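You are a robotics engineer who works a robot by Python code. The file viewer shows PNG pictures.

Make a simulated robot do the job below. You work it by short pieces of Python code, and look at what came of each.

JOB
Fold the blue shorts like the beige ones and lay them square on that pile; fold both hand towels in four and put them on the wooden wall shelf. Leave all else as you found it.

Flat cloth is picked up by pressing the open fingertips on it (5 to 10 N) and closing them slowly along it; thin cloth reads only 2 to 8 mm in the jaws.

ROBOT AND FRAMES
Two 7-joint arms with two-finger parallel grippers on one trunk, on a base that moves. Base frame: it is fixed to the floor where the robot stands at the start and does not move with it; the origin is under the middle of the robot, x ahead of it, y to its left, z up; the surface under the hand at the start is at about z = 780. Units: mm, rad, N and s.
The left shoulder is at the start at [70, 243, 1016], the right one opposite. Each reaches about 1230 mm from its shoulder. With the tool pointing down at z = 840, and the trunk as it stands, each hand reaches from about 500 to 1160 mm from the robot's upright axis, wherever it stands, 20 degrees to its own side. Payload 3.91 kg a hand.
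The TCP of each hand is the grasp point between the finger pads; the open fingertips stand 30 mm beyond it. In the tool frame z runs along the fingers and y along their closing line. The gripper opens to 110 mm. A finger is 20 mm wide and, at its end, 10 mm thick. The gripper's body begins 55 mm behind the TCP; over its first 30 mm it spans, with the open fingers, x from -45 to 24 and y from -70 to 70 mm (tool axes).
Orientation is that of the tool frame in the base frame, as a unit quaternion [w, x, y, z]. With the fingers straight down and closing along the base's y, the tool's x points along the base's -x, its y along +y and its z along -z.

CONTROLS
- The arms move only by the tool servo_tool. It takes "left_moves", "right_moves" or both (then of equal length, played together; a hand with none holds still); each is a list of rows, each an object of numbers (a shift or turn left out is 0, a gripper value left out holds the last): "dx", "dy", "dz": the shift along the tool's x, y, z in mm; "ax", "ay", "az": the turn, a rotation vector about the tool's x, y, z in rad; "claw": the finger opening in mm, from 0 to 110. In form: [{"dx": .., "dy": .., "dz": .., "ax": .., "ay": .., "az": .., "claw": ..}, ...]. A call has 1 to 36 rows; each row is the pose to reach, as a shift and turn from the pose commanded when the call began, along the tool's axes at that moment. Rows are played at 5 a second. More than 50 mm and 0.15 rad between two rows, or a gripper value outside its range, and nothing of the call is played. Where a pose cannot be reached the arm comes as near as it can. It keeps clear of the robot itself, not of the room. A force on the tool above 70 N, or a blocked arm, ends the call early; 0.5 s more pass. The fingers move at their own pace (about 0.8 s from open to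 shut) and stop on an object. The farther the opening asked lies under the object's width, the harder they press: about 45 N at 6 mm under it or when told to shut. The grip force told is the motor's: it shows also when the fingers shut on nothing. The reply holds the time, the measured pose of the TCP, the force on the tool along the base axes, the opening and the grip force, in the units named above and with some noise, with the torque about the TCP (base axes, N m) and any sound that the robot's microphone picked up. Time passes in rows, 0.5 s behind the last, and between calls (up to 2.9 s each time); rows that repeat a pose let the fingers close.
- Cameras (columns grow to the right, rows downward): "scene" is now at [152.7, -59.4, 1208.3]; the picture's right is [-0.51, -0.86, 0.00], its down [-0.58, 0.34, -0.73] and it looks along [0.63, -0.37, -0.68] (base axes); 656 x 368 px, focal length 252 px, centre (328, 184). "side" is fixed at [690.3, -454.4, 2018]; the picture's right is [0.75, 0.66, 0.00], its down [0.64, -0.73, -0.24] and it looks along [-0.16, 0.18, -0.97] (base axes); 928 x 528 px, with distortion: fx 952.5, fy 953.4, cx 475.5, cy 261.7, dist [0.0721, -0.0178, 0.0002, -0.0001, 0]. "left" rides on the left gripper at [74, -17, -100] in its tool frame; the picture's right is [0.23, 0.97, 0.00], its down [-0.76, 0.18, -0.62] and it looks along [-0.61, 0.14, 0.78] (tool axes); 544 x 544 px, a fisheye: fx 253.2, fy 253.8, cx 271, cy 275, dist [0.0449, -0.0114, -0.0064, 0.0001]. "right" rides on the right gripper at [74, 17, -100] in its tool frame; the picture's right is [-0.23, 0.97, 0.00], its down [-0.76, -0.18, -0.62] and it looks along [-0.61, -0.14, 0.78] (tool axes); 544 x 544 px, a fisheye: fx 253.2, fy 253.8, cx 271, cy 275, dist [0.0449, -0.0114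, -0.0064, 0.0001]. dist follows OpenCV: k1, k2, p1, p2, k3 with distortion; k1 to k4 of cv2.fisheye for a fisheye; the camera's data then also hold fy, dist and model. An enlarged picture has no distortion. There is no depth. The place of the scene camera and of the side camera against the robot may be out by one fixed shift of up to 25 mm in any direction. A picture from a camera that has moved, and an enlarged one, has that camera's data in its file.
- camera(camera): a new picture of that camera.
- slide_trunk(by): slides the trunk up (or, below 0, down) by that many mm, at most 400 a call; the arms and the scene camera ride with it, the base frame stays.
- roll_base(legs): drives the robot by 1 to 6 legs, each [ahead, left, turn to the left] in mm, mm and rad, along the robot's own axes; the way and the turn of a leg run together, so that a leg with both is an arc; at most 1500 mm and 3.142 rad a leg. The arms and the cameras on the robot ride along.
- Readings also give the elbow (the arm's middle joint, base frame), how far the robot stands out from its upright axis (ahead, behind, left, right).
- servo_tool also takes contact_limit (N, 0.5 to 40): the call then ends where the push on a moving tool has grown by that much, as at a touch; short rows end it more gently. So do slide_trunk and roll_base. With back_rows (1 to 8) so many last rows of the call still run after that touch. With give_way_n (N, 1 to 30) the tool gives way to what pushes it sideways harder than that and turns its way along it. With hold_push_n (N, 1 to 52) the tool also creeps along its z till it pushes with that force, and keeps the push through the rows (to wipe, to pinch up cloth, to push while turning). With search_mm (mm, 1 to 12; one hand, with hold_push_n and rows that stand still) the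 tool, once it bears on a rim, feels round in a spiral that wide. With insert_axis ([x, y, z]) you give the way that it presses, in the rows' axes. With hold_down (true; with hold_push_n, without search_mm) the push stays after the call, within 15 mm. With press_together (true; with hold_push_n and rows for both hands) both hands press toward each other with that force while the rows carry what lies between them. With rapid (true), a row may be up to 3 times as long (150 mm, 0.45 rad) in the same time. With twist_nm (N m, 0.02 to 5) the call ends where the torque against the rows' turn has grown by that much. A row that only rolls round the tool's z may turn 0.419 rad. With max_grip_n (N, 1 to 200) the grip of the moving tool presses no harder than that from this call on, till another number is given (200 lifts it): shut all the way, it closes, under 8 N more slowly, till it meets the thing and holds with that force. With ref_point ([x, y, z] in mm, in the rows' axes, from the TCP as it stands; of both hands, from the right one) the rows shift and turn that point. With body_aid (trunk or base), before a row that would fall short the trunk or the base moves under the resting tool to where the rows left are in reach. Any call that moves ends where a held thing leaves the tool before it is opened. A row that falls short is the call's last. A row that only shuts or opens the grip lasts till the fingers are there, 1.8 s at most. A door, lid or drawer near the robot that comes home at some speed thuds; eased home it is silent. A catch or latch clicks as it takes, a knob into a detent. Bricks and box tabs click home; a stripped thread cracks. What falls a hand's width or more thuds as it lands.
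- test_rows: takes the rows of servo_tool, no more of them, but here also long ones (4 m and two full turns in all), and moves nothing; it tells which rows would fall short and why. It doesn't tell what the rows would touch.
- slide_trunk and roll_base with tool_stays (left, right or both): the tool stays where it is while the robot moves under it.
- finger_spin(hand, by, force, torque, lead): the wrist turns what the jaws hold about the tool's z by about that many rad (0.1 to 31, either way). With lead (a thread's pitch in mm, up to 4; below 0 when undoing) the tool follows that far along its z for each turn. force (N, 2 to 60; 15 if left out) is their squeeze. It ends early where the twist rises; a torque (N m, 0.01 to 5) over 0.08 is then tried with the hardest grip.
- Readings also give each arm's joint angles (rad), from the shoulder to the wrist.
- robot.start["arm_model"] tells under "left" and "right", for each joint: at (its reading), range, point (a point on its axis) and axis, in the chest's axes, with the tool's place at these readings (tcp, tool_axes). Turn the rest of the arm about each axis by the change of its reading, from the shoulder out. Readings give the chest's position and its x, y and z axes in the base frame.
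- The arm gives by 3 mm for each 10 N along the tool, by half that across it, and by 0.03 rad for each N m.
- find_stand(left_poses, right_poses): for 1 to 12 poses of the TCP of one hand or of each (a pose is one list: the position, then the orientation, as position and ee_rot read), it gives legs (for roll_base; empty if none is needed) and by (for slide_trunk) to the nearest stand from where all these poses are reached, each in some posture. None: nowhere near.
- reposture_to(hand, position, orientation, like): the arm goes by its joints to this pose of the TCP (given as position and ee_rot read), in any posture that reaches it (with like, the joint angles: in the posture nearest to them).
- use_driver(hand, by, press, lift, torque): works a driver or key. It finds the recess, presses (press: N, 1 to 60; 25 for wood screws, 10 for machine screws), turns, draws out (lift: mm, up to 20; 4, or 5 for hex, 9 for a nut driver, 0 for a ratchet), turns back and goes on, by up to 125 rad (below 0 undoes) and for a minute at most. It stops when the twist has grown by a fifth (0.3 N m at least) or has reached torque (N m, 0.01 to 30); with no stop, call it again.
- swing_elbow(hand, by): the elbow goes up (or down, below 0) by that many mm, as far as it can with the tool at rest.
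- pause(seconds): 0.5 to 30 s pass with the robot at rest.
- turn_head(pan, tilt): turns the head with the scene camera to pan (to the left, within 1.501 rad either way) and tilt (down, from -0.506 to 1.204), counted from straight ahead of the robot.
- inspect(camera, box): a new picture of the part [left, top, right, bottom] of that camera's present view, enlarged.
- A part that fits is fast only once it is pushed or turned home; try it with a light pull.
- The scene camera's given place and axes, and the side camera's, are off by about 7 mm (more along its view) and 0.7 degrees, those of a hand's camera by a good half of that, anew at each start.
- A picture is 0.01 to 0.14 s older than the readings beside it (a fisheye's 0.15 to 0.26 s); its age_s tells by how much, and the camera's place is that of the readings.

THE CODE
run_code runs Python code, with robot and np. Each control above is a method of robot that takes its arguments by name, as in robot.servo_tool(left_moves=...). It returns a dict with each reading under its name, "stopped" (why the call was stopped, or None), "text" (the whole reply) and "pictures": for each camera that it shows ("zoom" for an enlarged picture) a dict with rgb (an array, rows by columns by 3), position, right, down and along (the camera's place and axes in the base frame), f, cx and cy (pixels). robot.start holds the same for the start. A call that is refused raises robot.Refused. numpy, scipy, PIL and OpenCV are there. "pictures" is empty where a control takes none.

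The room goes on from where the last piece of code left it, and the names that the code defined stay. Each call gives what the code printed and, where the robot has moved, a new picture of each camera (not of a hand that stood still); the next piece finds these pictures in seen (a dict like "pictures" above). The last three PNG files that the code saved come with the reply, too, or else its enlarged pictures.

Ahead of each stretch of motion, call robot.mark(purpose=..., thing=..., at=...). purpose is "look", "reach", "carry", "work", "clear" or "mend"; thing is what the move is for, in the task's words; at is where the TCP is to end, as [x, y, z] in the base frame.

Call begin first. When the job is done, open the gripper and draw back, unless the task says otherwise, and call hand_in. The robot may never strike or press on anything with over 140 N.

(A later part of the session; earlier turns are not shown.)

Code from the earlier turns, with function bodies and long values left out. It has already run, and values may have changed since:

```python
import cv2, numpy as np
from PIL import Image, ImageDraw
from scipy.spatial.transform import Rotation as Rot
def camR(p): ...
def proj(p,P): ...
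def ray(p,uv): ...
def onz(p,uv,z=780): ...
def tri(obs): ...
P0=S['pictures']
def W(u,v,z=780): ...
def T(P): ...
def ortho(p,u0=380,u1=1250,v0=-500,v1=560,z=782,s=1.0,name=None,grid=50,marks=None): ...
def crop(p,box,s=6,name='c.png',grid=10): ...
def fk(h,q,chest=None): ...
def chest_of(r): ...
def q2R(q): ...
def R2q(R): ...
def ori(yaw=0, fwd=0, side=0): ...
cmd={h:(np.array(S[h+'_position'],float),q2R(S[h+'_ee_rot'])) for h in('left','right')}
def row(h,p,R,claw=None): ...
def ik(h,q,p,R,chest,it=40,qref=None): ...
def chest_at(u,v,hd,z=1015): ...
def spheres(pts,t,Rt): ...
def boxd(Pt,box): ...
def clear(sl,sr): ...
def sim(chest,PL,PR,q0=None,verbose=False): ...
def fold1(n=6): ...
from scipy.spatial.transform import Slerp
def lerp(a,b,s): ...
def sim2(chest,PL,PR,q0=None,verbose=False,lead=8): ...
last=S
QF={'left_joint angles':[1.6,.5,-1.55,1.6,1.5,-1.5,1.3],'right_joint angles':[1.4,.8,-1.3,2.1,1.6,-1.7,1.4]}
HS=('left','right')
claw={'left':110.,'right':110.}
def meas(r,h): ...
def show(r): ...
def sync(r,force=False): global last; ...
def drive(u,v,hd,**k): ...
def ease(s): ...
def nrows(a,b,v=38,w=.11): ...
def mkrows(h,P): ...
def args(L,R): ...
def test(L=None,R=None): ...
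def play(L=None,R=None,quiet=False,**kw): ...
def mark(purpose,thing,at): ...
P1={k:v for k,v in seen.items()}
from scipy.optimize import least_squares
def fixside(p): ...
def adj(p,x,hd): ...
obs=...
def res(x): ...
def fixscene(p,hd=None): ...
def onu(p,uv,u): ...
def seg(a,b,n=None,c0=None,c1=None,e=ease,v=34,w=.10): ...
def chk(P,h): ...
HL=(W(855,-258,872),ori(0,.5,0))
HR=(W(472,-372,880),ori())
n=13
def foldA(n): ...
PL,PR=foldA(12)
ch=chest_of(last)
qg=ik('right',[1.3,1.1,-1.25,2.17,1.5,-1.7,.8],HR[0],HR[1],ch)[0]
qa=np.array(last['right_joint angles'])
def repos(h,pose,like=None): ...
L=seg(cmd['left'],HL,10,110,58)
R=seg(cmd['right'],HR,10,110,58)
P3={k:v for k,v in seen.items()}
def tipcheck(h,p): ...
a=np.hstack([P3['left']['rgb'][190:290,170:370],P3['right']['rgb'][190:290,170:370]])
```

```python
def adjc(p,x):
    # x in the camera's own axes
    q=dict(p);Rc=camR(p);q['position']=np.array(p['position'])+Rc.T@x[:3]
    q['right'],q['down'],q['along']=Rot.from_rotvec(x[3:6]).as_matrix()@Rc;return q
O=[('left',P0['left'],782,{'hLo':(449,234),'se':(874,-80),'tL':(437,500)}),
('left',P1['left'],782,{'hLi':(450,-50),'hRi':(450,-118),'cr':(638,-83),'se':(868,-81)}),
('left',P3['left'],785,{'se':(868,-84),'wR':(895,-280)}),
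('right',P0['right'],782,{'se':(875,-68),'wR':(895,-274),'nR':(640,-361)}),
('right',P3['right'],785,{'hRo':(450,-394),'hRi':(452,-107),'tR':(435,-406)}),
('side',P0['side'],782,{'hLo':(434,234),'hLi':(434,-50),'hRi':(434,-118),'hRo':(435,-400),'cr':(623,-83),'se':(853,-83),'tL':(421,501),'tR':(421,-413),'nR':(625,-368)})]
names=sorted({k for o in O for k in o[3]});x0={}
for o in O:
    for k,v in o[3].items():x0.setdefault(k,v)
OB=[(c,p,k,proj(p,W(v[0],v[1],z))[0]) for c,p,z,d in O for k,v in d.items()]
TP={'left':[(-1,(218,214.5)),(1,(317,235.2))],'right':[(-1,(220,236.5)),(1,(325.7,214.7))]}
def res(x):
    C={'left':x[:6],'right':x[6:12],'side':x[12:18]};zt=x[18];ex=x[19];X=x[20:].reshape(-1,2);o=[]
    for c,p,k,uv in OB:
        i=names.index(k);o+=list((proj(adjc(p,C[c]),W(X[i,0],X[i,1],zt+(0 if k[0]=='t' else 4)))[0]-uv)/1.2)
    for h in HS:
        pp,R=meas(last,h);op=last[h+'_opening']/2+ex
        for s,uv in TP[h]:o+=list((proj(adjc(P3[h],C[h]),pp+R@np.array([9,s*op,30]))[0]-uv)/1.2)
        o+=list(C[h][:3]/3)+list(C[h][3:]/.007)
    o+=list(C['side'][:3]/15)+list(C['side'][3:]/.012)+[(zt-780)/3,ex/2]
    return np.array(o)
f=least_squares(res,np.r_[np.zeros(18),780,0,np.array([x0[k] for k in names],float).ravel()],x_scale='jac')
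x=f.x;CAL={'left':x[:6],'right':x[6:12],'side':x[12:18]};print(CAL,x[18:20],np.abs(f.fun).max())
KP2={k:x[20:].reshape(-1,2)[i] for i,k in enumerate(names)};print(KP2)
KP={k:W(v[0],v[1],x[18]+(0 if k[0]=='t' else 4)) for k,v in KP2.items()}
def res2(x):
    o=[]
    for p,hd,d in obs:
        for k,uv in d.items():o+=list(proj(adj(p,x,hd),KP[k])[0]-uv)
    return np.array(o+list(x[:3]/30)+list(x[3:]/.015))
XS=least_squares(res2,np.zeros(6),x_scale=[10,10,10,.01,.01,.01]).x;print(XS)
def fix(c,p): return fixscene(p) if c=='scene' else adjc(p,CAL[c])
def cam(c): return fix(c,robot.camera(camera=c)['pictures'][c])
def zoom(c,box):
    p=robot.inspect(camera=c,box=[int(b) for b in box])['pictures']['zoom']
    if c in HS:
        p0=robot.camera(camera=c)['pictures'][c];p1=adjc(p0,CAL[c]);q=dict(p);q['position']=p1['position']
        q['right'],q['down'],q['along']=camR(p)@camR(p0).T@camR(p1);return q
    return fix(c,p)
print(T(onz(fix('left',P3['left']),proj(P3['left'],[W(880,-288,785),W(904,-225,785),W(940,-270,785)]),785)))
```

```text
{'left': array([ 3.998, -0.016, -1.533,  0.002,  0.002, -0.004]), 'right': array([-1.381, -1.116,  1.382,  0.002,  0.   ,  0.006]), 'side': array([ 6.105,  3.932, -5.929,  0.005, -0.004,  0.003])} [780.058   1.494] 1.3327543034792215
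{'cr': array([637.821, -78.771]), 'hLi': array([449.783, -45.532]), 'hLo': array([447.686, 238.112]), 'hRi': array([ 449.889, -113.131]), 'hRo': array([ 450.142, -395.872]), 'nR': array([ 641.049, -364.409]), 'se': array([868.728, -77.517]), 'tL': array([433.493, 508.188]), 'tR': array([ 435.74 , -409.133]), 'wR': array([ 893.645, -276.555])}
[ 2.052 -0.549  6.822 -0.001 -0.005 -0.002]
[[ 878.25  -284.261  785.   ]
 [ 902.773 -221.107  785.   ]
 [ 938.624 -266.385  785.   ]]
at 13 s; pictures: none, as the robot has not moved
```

```python
GL=(W(872,-252,821),ori(0,.5,0));GR=(W(470,-361,819),ori())
mark('reach','blue shorts',GR[0])
r=play(seg(cmd['left'],GL,4),seg(cmd['right'],GR,4))
def pinch(hs,o0,push=7,wait=4,step=6,**kw):
    cl=[o0]*wait+list(np.arange(o0-step,3,-step))+[0,0]
    P={h:[(cmd[h][0],cmd[h][1],c) for c in cl] for h in hs}
    r=play(P.get('left'),P.get('right'),hold_push_n=push,**kw)
    return r
r=pinch(HS,58)
print(r['text'])
```

```text
left uvz [ 871.4 -250.7  823.3] z-axis [ 0.48  0.   -0.88] y-axis [0. 1. 0.] F [0.0, 0.0, 0.3] open 56.9 grip 0.1 q [ 1.61  0.23 -1.67  1.3   1.13 -1.39  1.4 ] elbow [ 619.  230. 1036.]
right uvz [ 470.1 -360.7  818.8] z-axis [-0.    0.01 -1.  ] y-axis [0.   1.   0.01] F [0.2, -0.1, 0.3] open 59.3 grip 0.0 q [ 1.28  1.08 -1.23  2.2   1.5  -1.71  0.84] elbow [ 102. -698.  946.]
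base [-53.  72.] -0.266 chest z 1016.0 stopped: None t 14.5
{"left joints allow a turn about the tool's z of": [4.363, -2.443], "right joints allow a turn about the tool's z of": [2.094, -3.84]}
resync left 9.0 0.004
resync right 6.7 0.004
left uvz [ 877.  -251.1  813.6] z-axis [ 0.48  0.   -0.88] y-axis [-0.  1.  0.] F [-1.2, -0.7, 6.7] open 5.9 grip 26.8 q [ 1.6   0.22 -1.66  1.28  1.12 -1.38  1.39] elbow [ 619.  226. 1026.]
right uvz [ 470.2 -361.   812.3] z-axis [ 0. -0. -1.] y-axis [ 0.  1. -0.] F [1.3, -0.1, 8.0] open 3.9 grip 45.1 q [ 1.27  1.08 -1.23  2.2   1.48 -1.71  0.83] elbow [ 101. -697.  943.]
base [-53.  72.] -0.266 chest z 1016.1 stopped: None t 25.5
{'left_mean force': [-1.27, 0.16, 6.48], 'right_mean force': [1.21, 0.03, 6.52], "left joints allow a turn about the tool's z of": [4.363, -2.443], "right joints allow a turn about the tool's z of": [2.094, -3.84]}
clock: 25.5
left_position: [740.1, -533.3, 813.6]
left_ee_rot: [0.244, 0.165, 0.955, -0.041]
left_wrist_force: [-1.2, -0.7, 6.7]
left_mean force: [-1.27, 0.16, 6.48]
left_moment: [0.08, 0.01, 0.04]
left_opening: 5.9
left_grip_force: 26.8
left_joint angles: [1.595, 0.22, -1.663, 1.278, 1.119, -1.382, 1.393]
left_elbow: [659.0, 3.0, 1026.0]
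right_position: [320.2, -498.9, 812.3]
right_ee_rot: [0.002, 0.172, 0.985, -0.001]
right_wrist_force: [1.3, -0.1, 8.0]
right_mean force: [1.21, 0.03, 6.52]
right_moment: [0.04, -0.02, -0.02]
right_opening: 3.9
right_grip_force: 45.1
right_joint angles: [1.267, 1.077, -1.232, 2.204, 1.482, -1.707, 0.833]
right_elbow: [-141.0, -690.0, 943.0]
left joints allow a turn about the tool's z of: [4.363, -2.443]
right joints allow a turn about the tool's z of: [2.094, -3.84]
trunk travel left (down, up): [-461.0, 479.0]
robot x, y, heading: [-25.4, 85.7, -0.611]
stands out: [1000.0, 270.0, 410.0, 790.0]
chest position: [-17.8, 76.9, 1016.1]
chest axes: [[0.8199, -0.5725, -0.0089], [0.5725, 0.8199, 0.0028], [0.0056, -0.0074, 1.0]]
head pan, tilt: [0.251, 0.618]
at 26 s; pictures: scene, right, left, side
```

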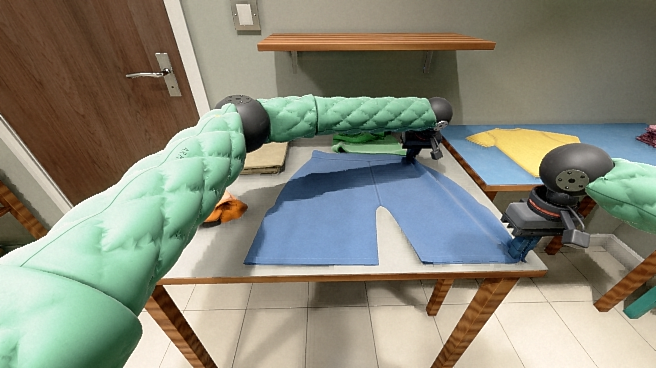

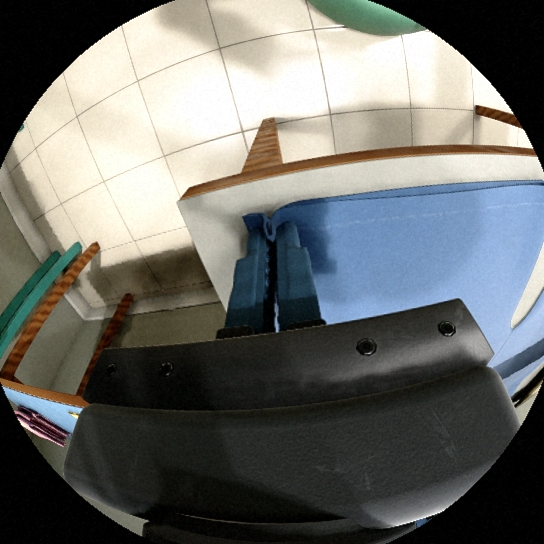

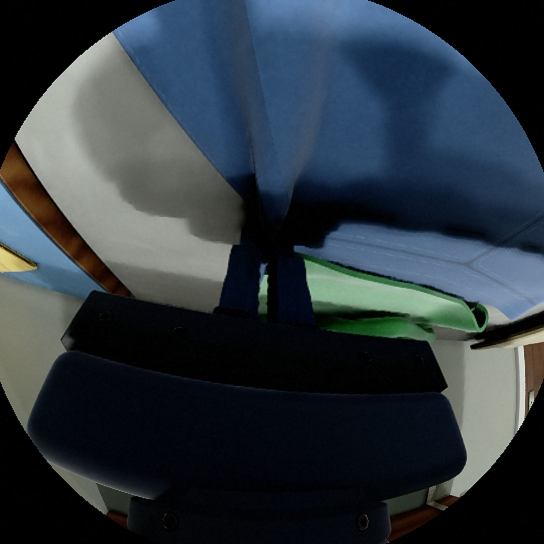

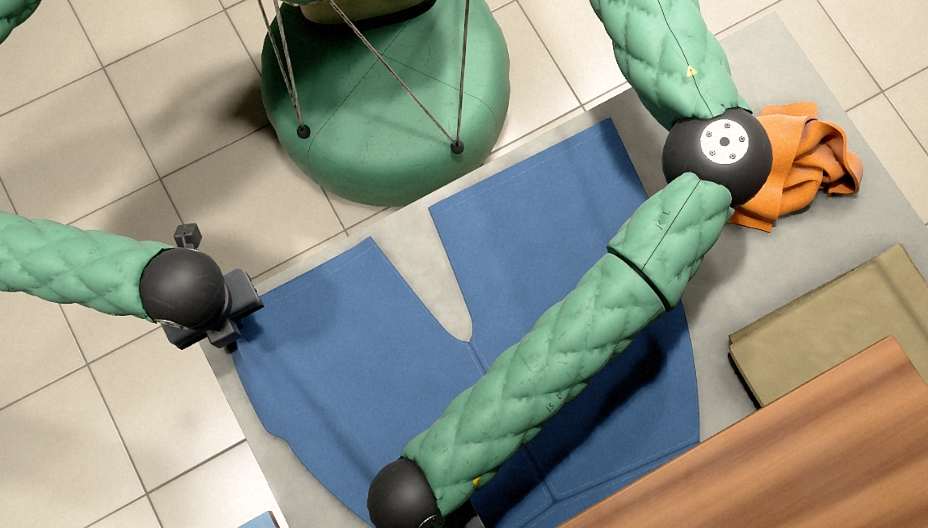

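```python
ortho(fix('side',seen['side']),u0=400,u1=1000,v0=-450,v1=300,z=784,s=1.4,name='o1.png')
ortho(fix('scene',seen['scene']),u0=400,u1=1000,v0=-450,v1=300,z=784,s=1.4,name='o2.png')
a=zoom('right',[215,170,325,280]);Image.fromarray(a['rgb']).save('a.png')
```

```text
at 26 s; pictures: o1.png, o2.png, a.png
```

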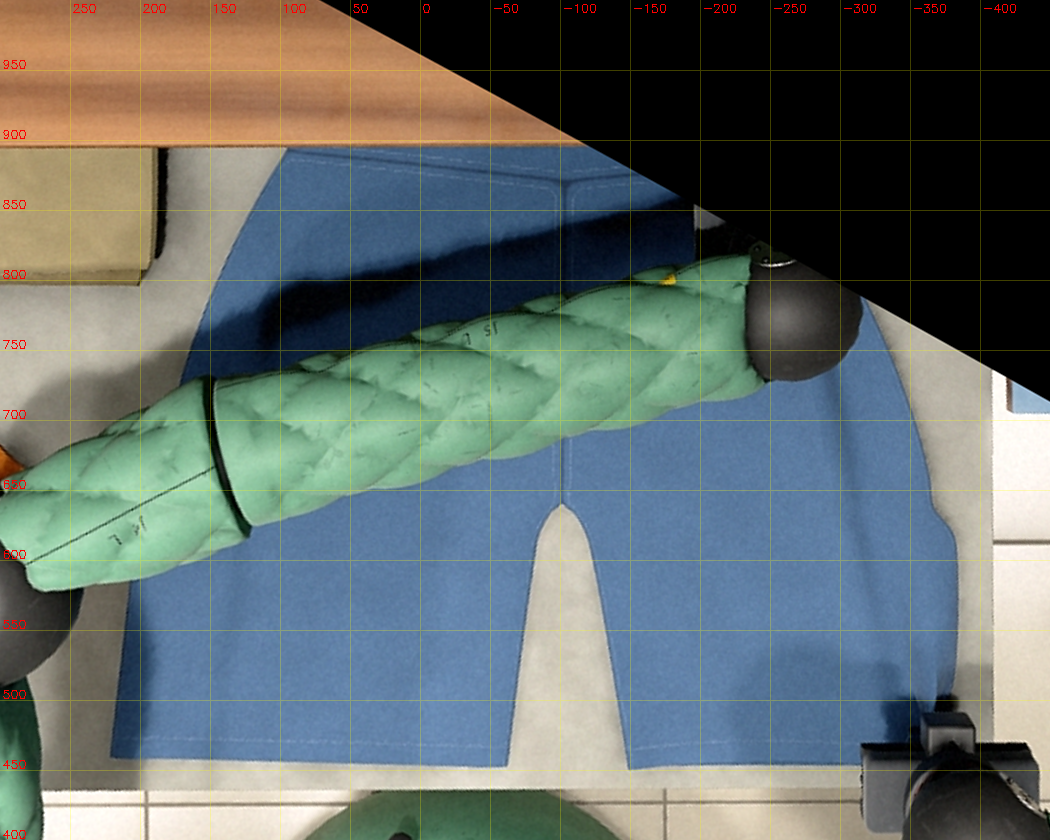

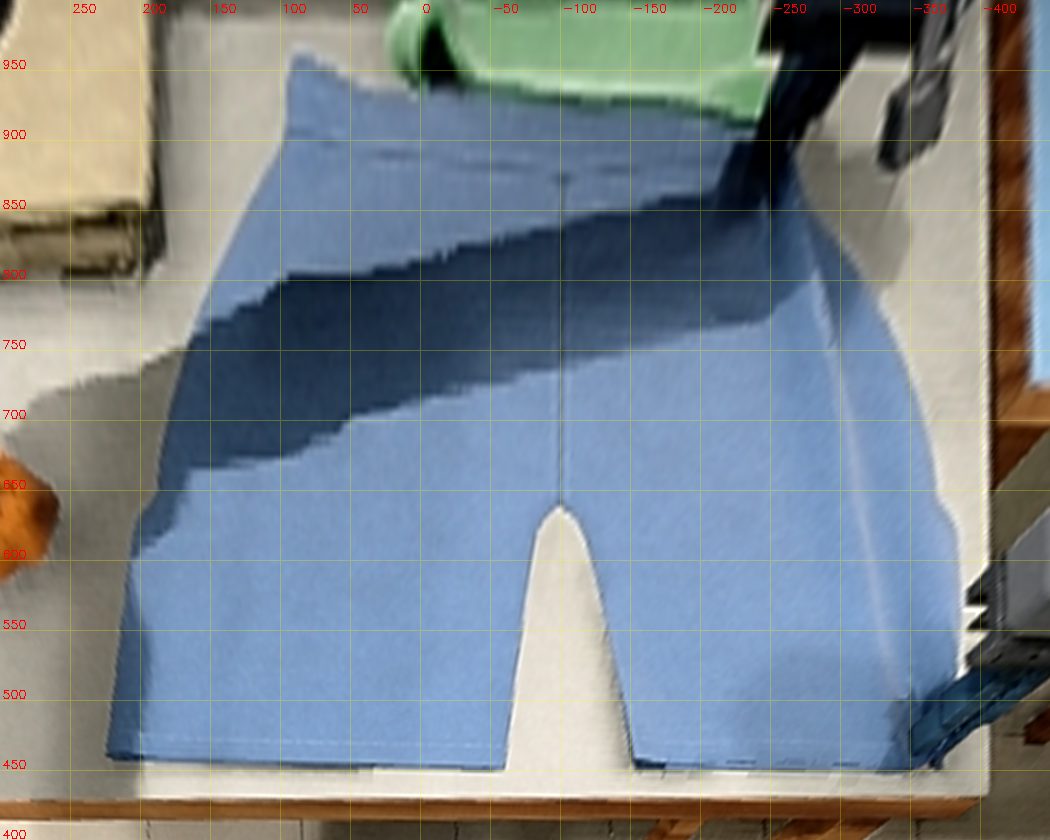

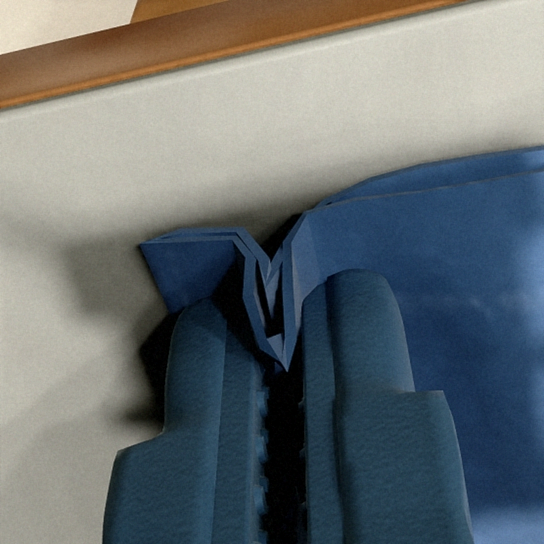

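```python
def tip(pose): return pose[0]+pose[1][:,2]*30
def fromtip(p,R,c=None): return (p-R[:,2]*30,R,c)
tl=T(tip(cmd['left']));tr=T(tip(cmd['right']));print(tl,tr)
def arc(t0,t1,h,s,pw=1.0):
    a=np.pi*s;k=(1-np.cos(a))/2
    p=t0+(t1-t0)*k;p[2]+=h*np.sin(a)**pw if s<1 else 0
    return W(*p)
n=22;L=[];R=[]
for i in range(1,n+1):
    s=i/n;s=.5*s+.5*ease(s)
    L.append(fromtip(arc(tl,np.array([tl[0]+2,36,806]),92,s),ori(0,.5,-.6*s),0))
    R.append(fromtip(arc(tr,np.array([tr[0]+7,154,804]),165,s),ori(0,0,-.75*s),0))
print(chk(L,'left'),chk(R,'right'));ok=test(L,R)
print(sim(chest_of(last),L,R,last))
if ok:
    mark('work','blue shorts',R[-1][0]);r=play(L,R)
```

```text
[ 891.356 -251.024  787.271] [ 470.368 -361.015  782.3  ]
(np.float64(26.5), np.float64(0.034), 22) (np.float64(47.0), np.float64(0.043), 22)
TEST every row is in reach
[  0.073   0.125  74.092  38.403  32.963 221.989]
left uvz [880.8  54.  824.3] z-axis [ 0.48 -0.49 -0.72] y-axis [ 0.    0.83 -0.56] F [-1.5, 1.6, 0.3] open 5.1 grip 45.1 q [ 1.42  0.9  -1.45  1.78  1.18 -0.88  1.39] elbow [533. 581. 966.]
right uvz [477.5 177.2 822.9] z-axis [-0.   -0.68 -0.73] y-axis [-0.    0.73 -0.68] F [1.9, -2.0, 0.3] open 3.5 grip 45.5 q [ 2.03 -0.28 -1.96  1.79  1.97 -1.74  1.61] elbow [ 449. -124. 1228.]
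base [-53.  72.] -0.266 chest z 1014.4 stopped: None t 30.3
{"left joints allow a turn about the tool's z of": [4.538, -1.745], "right joints allow a turn about the tool's z of": [0.873, -4.538]}
at 31 s; pictures: scene, right, left, side
```

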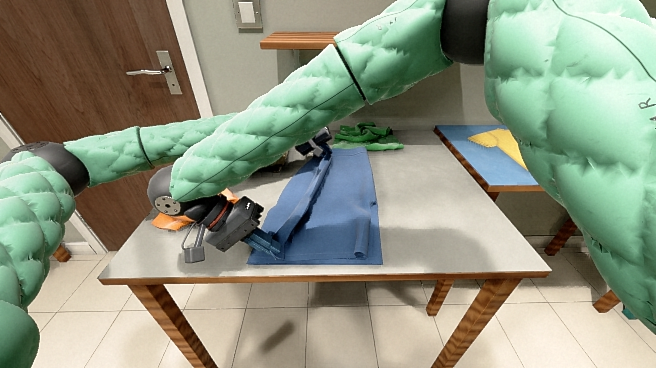

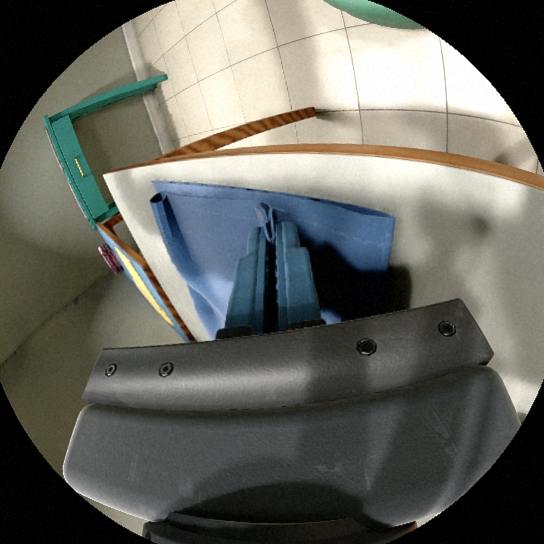

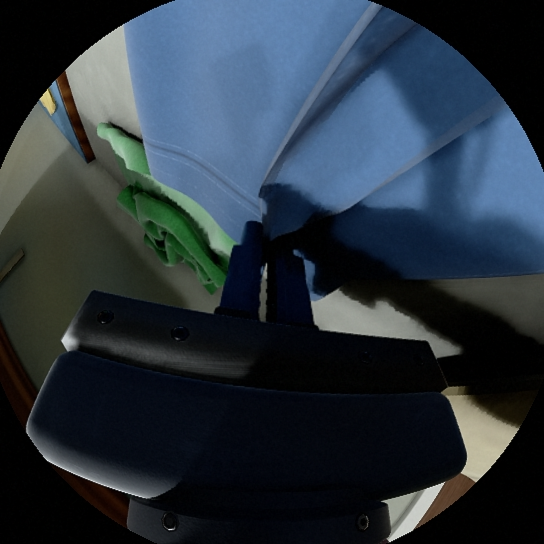

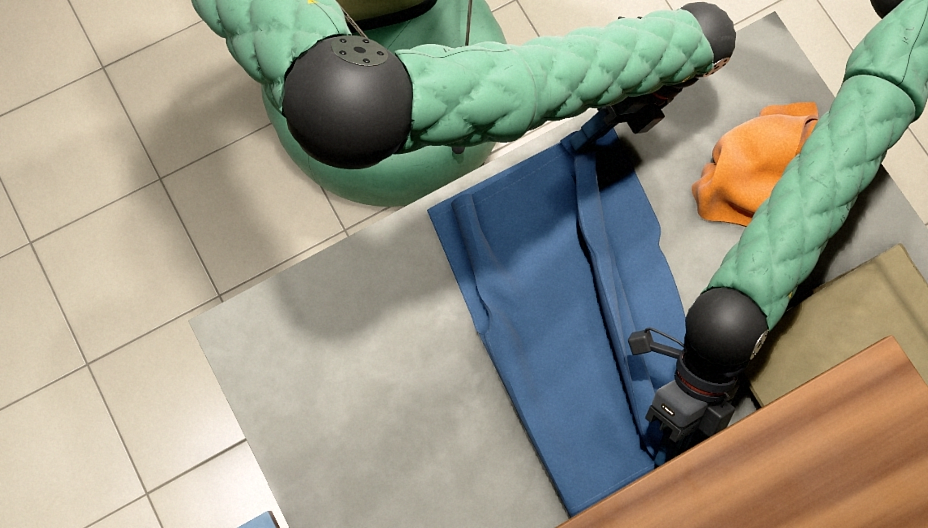

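```python
a=zoom('scene',[240,180,400,270]);Image.fromarray(a['rgb']).save('a.png')
b=zoom('side',[400,90,780,528]);ortho(fix('side',seen['side']),u0=420,u1=940,v0=-150,v1=300,z=788,s=2,name='o1.png')
c=zoom('scene',[270,120,410,199]);Image.fromarray(c['rgb']).save('c.png')
```

```text
at 31 s; pictures: a.png, o1.png, c.png
```

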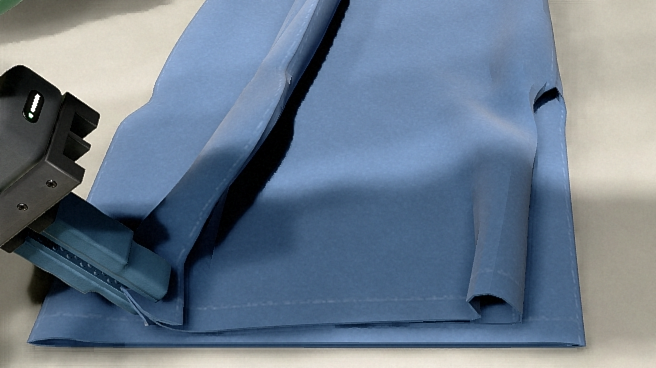

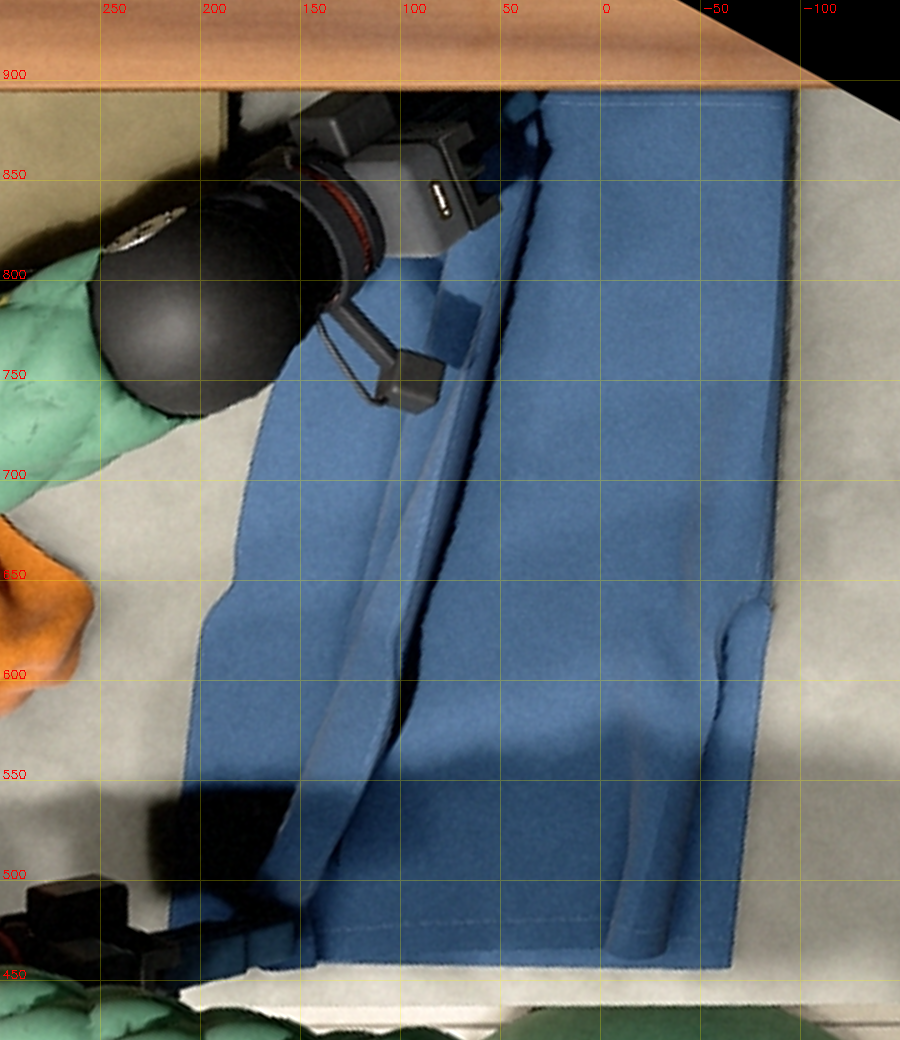

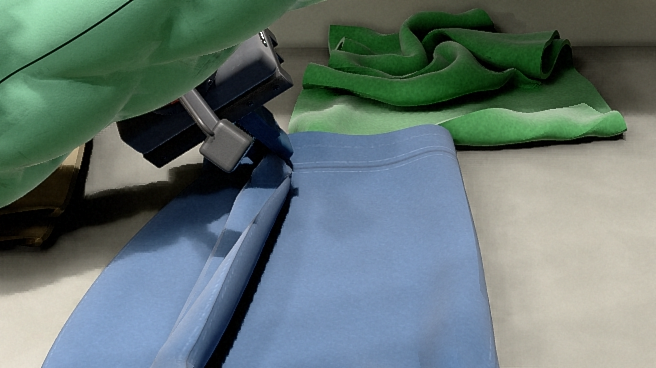

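```python
tl=T(tip(cmd['left']));tr=T(tip(cmd['right']));print(tl,tr)
L=[];R=[]
for i in range(1,7):
    s=i/6
    L.append(fromtip(W(tl[0]-3*s,tl[1]+4*s,806-8*s),ori(0,.5,-.6*(1-s)),0))
    R.append(fromtip(W(tr[0]+1*s,tr[1]+5*s,804-10*s),ori(0,0,-.75*(1-s)),0))
L.append(L[-1][:2]+(15,));R.append(R[-1][:2]+(15,))
for dv,dz in((6,0),(18,-1),(32,-2),(47,-2),(62,-2),(77,-2),(90,2),(98,22),(100,50),(100,62)):
    L.append(fromtip(W(tl[0]-3-max(dz,0)*.5,tl[1]+4+dv*.95,798+dz),ori(0,.5,0),15))
    R.append(fromtip(W(tr[0]+1,tr[1]+5+dv,794+dz),ori(0,0,0),15))
print(chk(L,'left'),chk(R,'right'));ok=test(L,R)
print(sim(chest_of(last),L,R,last))
if ok:
    mark('work','blue shorts',R[-1][0]);r=play(L,R)
    ortho(fix('side',seen['side'] if 'side' not in r['pictures'] else r['pictures']['side']),u0=420,u1=940,v0=-150,v1=300,z=788,s=2,name='o1.png')
```

```text
[893.356  36.    806.   ] [477.368 154.    804.   ]
(np.float64(31.4), np.float64(0.1), 17) (np.float64(28.1), np.float64(0.125), 17)
TEST every row is in reach
[  0.027   0.199  83.244  76.86   43.726 222.486]
resync left 5.2 0.008
left uvz [847.3 135.8 881.7] z-axis [ 0.48 -0.01 -0.88] y-axis [ 0.01  1.   -0.  ] F [0.0, -0.3, -0.1] open 15.2 grip 0.3 q [ 1.65  0.92 -1.6   1.86  1.15 -1.41  1.23] elbow [ 530.  587. 1044.]
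right uvz [478.1 258.7 883.4] z-axis [-0.  0. -1.] y-axis [-0.  1.  0.] F [0.2, -0.3, -0.3] open 14.8 grip 0.0 q [ 1.92 -0.09 -1.7   1.87  1.86 -1.32  1.63] elbow [ 463. -231. 1194.]
base [-53.  72.] -0.266 chest z 1015.1 stopped: None t 40.0
{"left joints allow a turn about the tool's z of": [4.363, -1.92], "right joints allow a turn about the tool's z of": [1.571, -4.538]}
at 40 s; pictures: scene, right, left, side, o1.png
```

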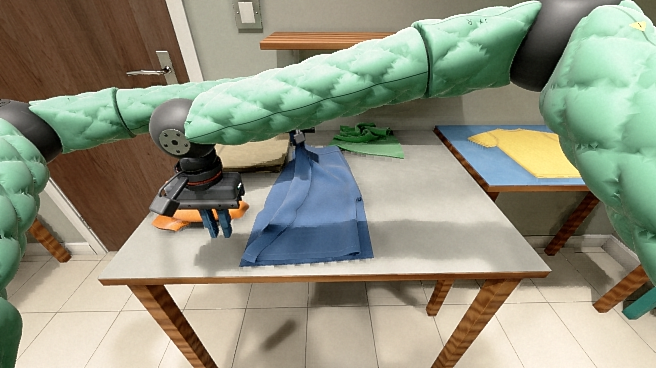

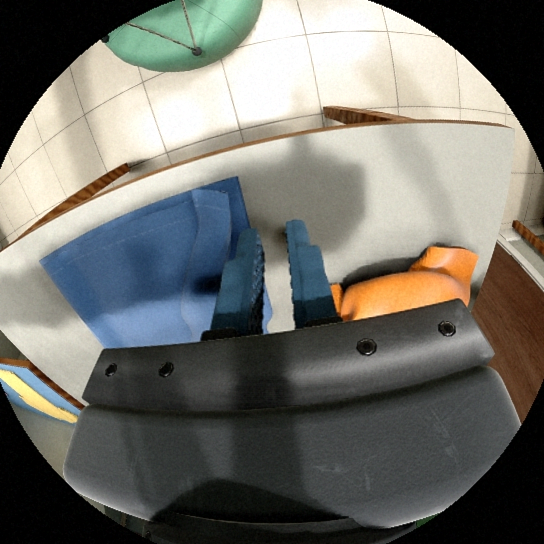

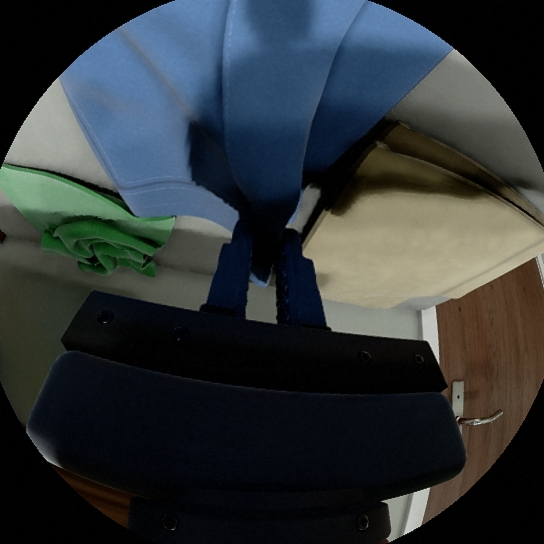

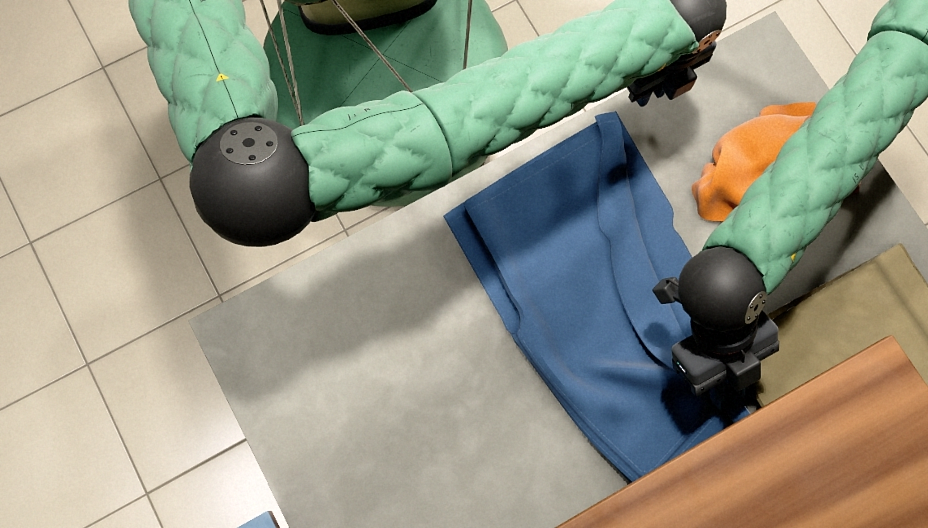

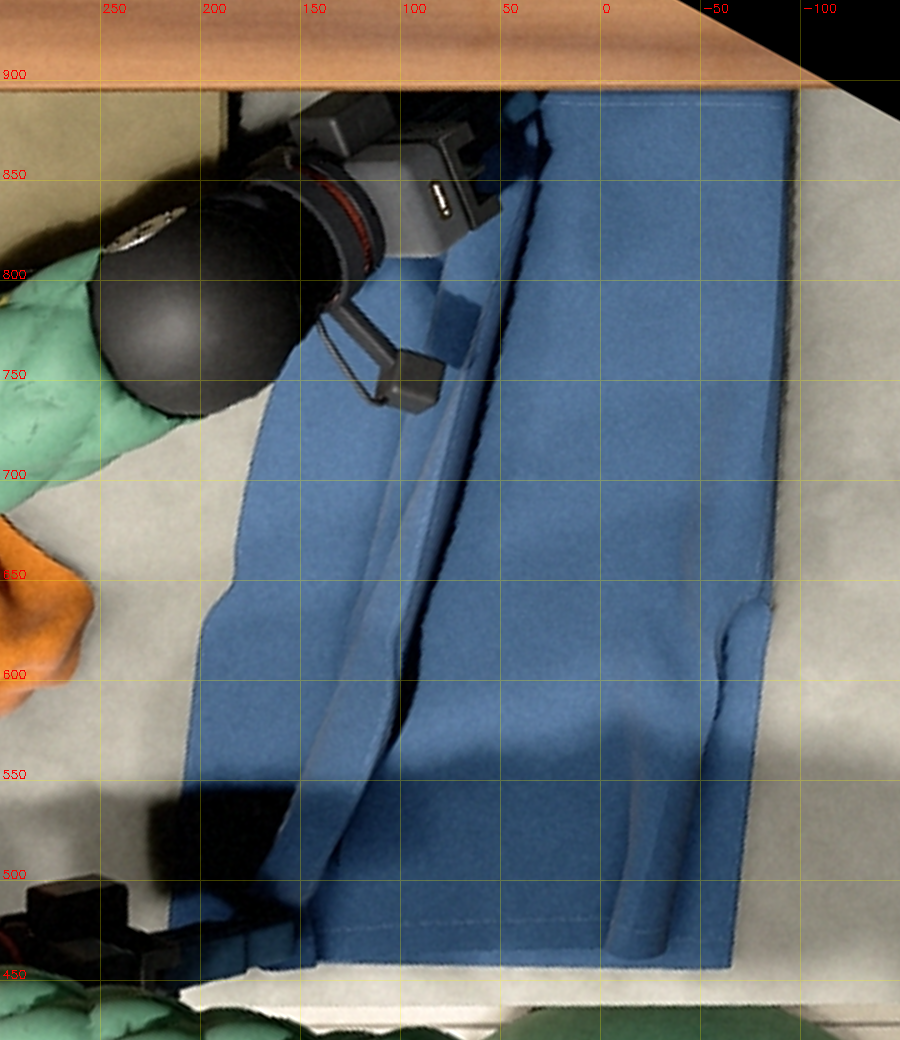

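```python
ortho(cam('side'),u0=420,u1=940,v0=-150,v1=300,z=788,s=2,name='o1.png')
a=zoom('scene',[220,120,400,275]);Image.fromarray(a['rgb']).save('a.png')
c=zoom('left',[170,150,370,330]);Image.fromarray(np.clip(c['rgb']*1.8,0,255).astype(np.uint8)).save('c.png')
```

```text
at 40 s; pictures: o1.png, a.png, c.png
```

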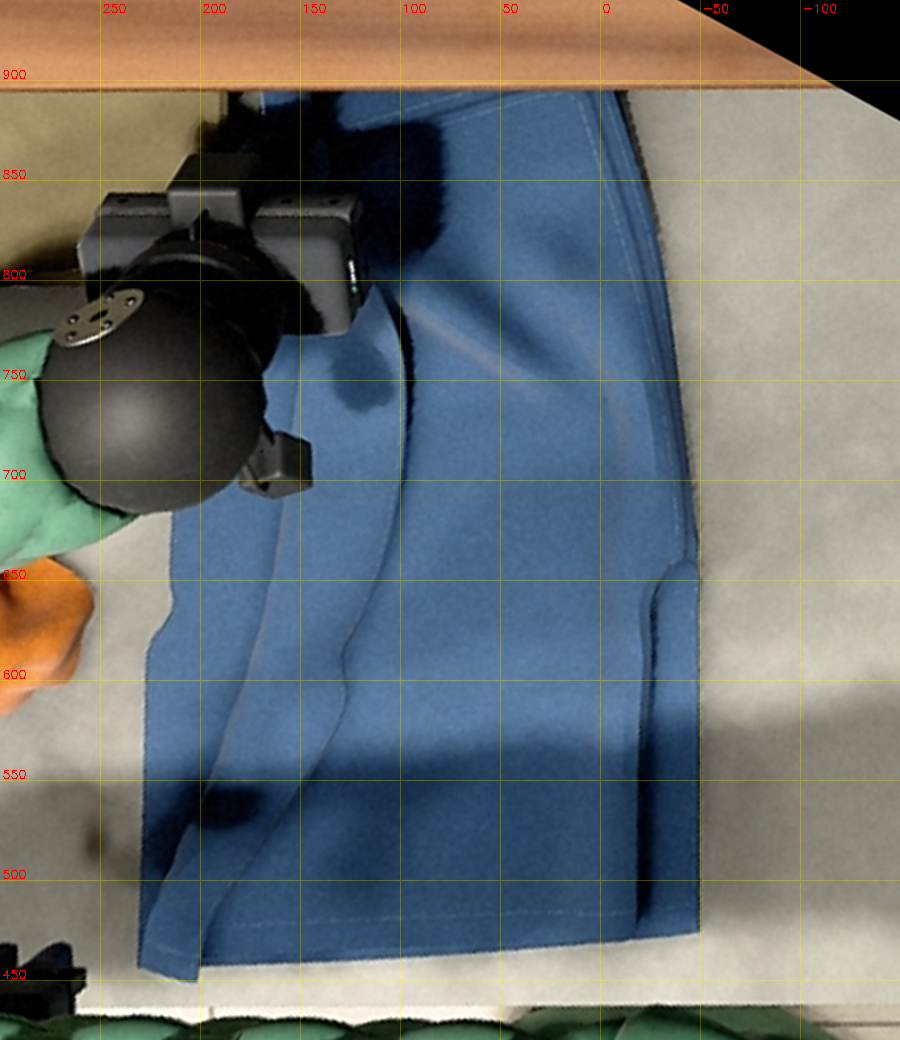

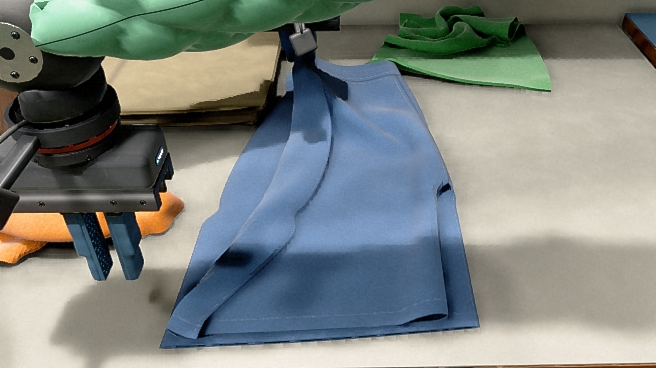

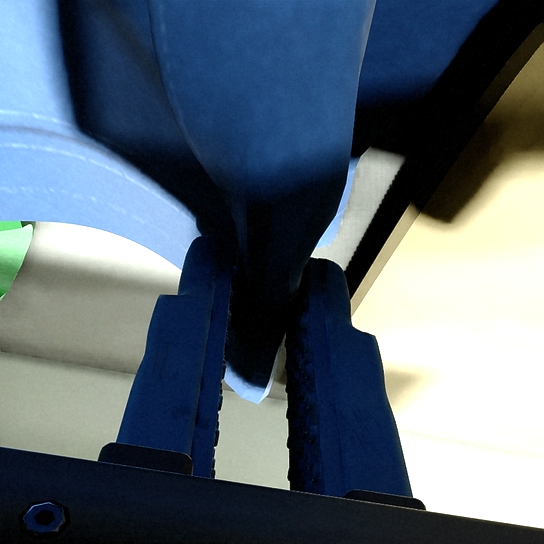

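```python
SD=cam('side');SC=cam('scene');LC=cam('left')
def curve3d(pA,uvA,pB,uvB,zs=np.arange(780,900,1.)):
    # for each pixel of A, the height at which its ray meets the polyline uvB of B
    uvB=np.array(uvB,float);B=np.vstack([np.linspace(uvB[i],uvB[i+1],40) for i in range(len(uvB)-1)]);out=[]
    for a in uvA:
        P=np.array([onz(pA,a,z)[0] for z in zs]);d=np.linalg.norm(proj(pB,P)[:,None]-B[None],axis=2).min(1);i=d.argmin();out.append(np.r_[T(P[i]),d[i]])
    return np.array(out)
edge=[(790,108),(770,99),(750,97),(725,97),(700,99),(660,110),(615,128),(590,128),(550,152),(500,188),(470,199)]
uvS=proj(SD,[W(u,v,788) for u,v in edge])
ZA=zoom('scene',[250,135,340,215]);ZL=zoom('left',[130,0,410,280])
def over(p,P,name,gain=1.):
    im=np.clip(p['rgb']*gain,0,255).astype(np.uint8).copy()
    for i,x in enumerate(proj(p,P)):cv2.circle(im,(int(round(x[0])),int(round(x[1]))),2,(255,0,0),-1)
    Image.fromarray(im).save(name)
over(ZA,[onz(SD,a,z)[0] for a in uvS for z in(790,)],'a.png',1.3)
over(ZL,[onz(SD,a,z)[0] for a in uvS[:5] for z in(790,800,810,820,830,840)],'b.png',1.6)
```

```text
at 40 s; pictures: a.png, b.png
```

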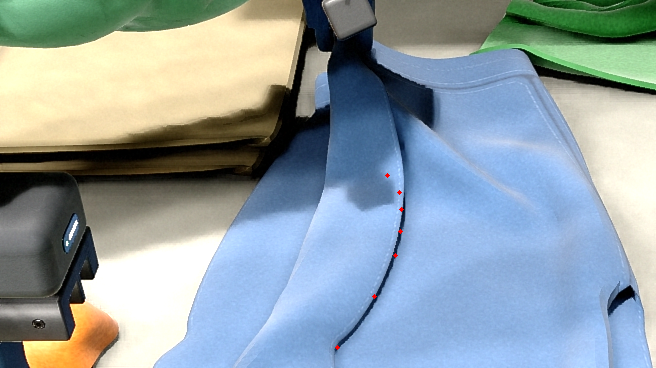

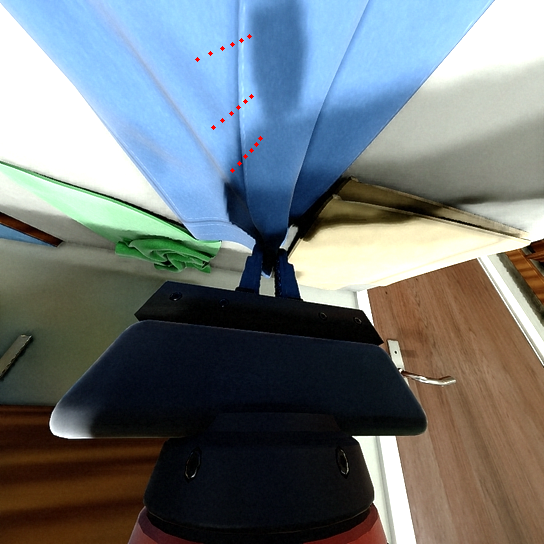

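```python
ims=[ortho(p,u0=620,u1=960,v0=-60,v1=240,z=795,s=1.7,grid=20) for p in(SD,LC,SC)]
Image.fromarray(np.clip(np.hstack(ims)*1.2,0,255).astype(np.uint8)).save('a.png')
print(T(LC['position']),T(SC['position']),T(SD['position']))
```

```text
[732.213 122.415 935.243] [ 127.022   58.021 1228.122] [ 810.938 -190.958 2022.81 ]
at 40 s; pictures: a.png
```

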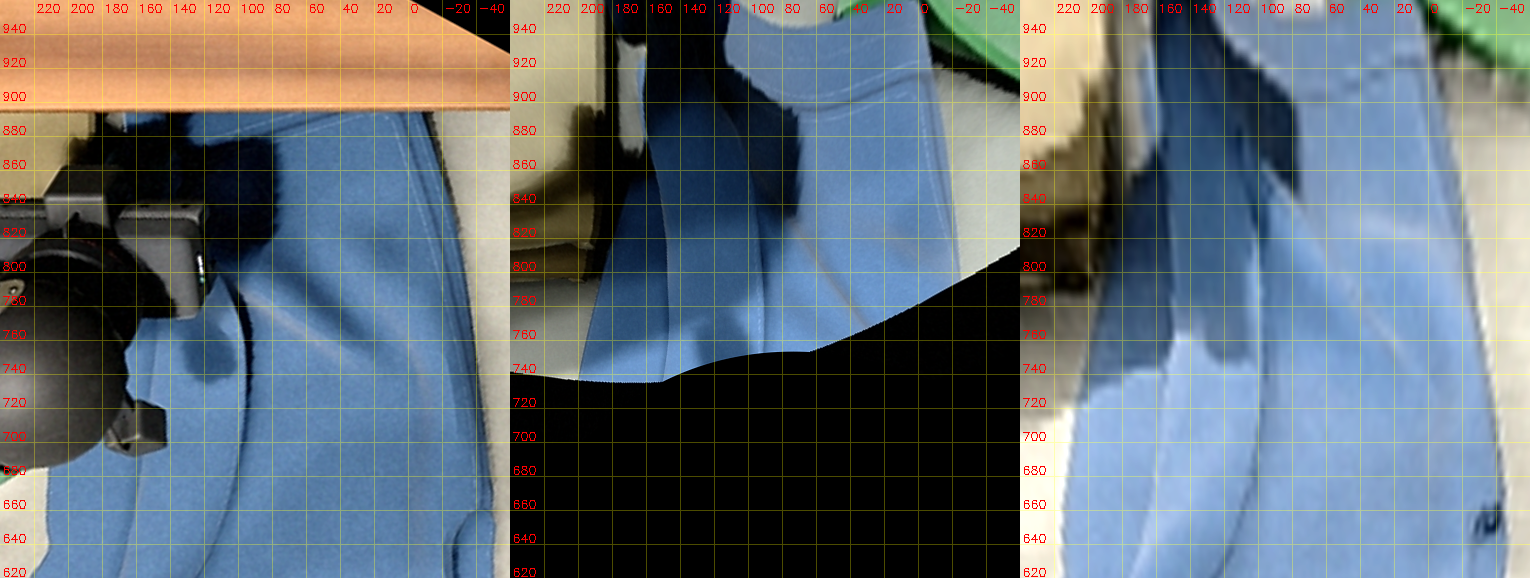

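```python
from scipy.interpolate import PchipInterpolator
def path(h,keys,start=None):
    # keys: (row, position, rotation, claw); smooth through all of them, at rest at both ends
    p0,R0=start or cmd[h]
    ts=[0]+[k[0] for k in keys];Ps=[p0]+[k[1] for k in keys];Cs=[claw[h]]
    for k in keys:Cs.append(Cs[-1] if k[3] is None else k[3])
    Rs=[R0]+[k[2] for k in keys];rv=[np.zeros(3)]
    for a,b in zip(Rs[:-1],Rs[1:]):rv.append(Rot.from_matrix(b@a.T).as_rotvec())
    ang=np.cumsum([np.linalg.norm(x) for x in rv])+np.arange(len(ts))*1e-6
    tt=[-1]+ts+[ts[-1]+1]
    pad=lambda A:np.array([A[0]]+list(A)+[A[-1]])
    fp=PchipInterpolator(tt,pad([T(p) for p in Ps]));fa=PchipInterpolator(tt,pad(ang));sl=Slerp(ang,Rot.from_matrix(np.array(Rs)))
    o=[]
    for t in range(1,ts[-1]+1):
        o.append((W(*fp(t)),sl(float(np.clip(fa(t),ang[0],ang[-1]))).as_matrix(),float(np.interp(t,ts,Cs))))
    return o
def K(t,u,v,z,R,c=None,tipref=True):
    p=W(u,v,z);return (t,p-R[:,2]*30 if tipref else p,R,c)
def go(L,R,purpose,thing,dry=False,**kw):
    ok=True
    for h,P in(('left',L),('right',R)):
        if P is not None:
            c=chk(P,h);print(h,c)
            if not kw.get('rapid') and(c[0]>49.5 or c[1]>.149):ok=False
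    t=robot.test_rows(**args(L,R))['text'];print('TEST',t);ok=ok and t.startswith('every row')
    hold=lambda h,n:[cmd[h]]*n
    n=len(L or R);w=sim(chest_of(last),(L or hold('left',n))[::2]+(L or hold('left',n))[-1:],(R or hold('right',n))[::2]+(R or hold('right',n))[-1:],last)
    print('err,limit,arms,shelf,table,wall',w.round(2))
    if dry or not ok:print('NOT PLAYED');return None
    mark(purpose,thing,(R or L)[-1][0]);return play(L,R,**kw)
SHELF=[(872,1135),(-417,219),(1120,1143)]
Rl=ori(0,.5,0);Rq=ori(np.pi/2)
L=path('left',[K(4,877,136,802,Rl,15),K(7,877,135,800,Rl,48),K(10,855,140,850,Rl,48),K(19,765,178,865,ori(),0)])
R=path('right',[K(9,610,60,880,ori(.8),60),K(19,780,0,865,Rq,110)])
r=go(L,R,'mend','blue shorts')
ortho(cam('side'),u0=420,u1=940,v0=-150,v1=300,z=788,s=2,name='o1.png');
```

```text
left (np.float64(24.8), np.float64(0.083), 19)
right (np.float64(36.2), np.float64(0.118), 19)
TEST every row is in reach
err,limit,arms,shelf,table,wall [  0.     0.33  35.39  50.34  60.14 238.34]
left uvz [764.7 177.5 895.4] z-axis [ 0.01 -0.   -1.  ] y-axis [ 0.  1. -0.] F [-0.1, -0.3, 0.2] open 0.0 grip 32.2 q [ 1.66  0.98 -1.54  1.86  1.63 -1.65  1.14] elbow [ 511.  614. 1047.]
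right uvz [779.9  -0.1 890.5] z-axis [-0.01 -0.   -1.  ] y-axis [-1.    0.    0.01] F [0.1, -0.2, 0.1] open 109.6 grip 0.1 q [ 1.74  0.19 -1.67  1.42  1.74 -1.53 -0.62] elbow [ 448. -385. 1104.]
base [-53.  72.] -0.266 chest z 1015.0 stopped: None t 44.1
{"left joints allow a turn about the tool's z of": [4.014, -1.745], "right joints allow a turn about the tool's z of": [3.665, -2.269]}
at 44 s; pictures: scene, right, left, side, o1.png
```

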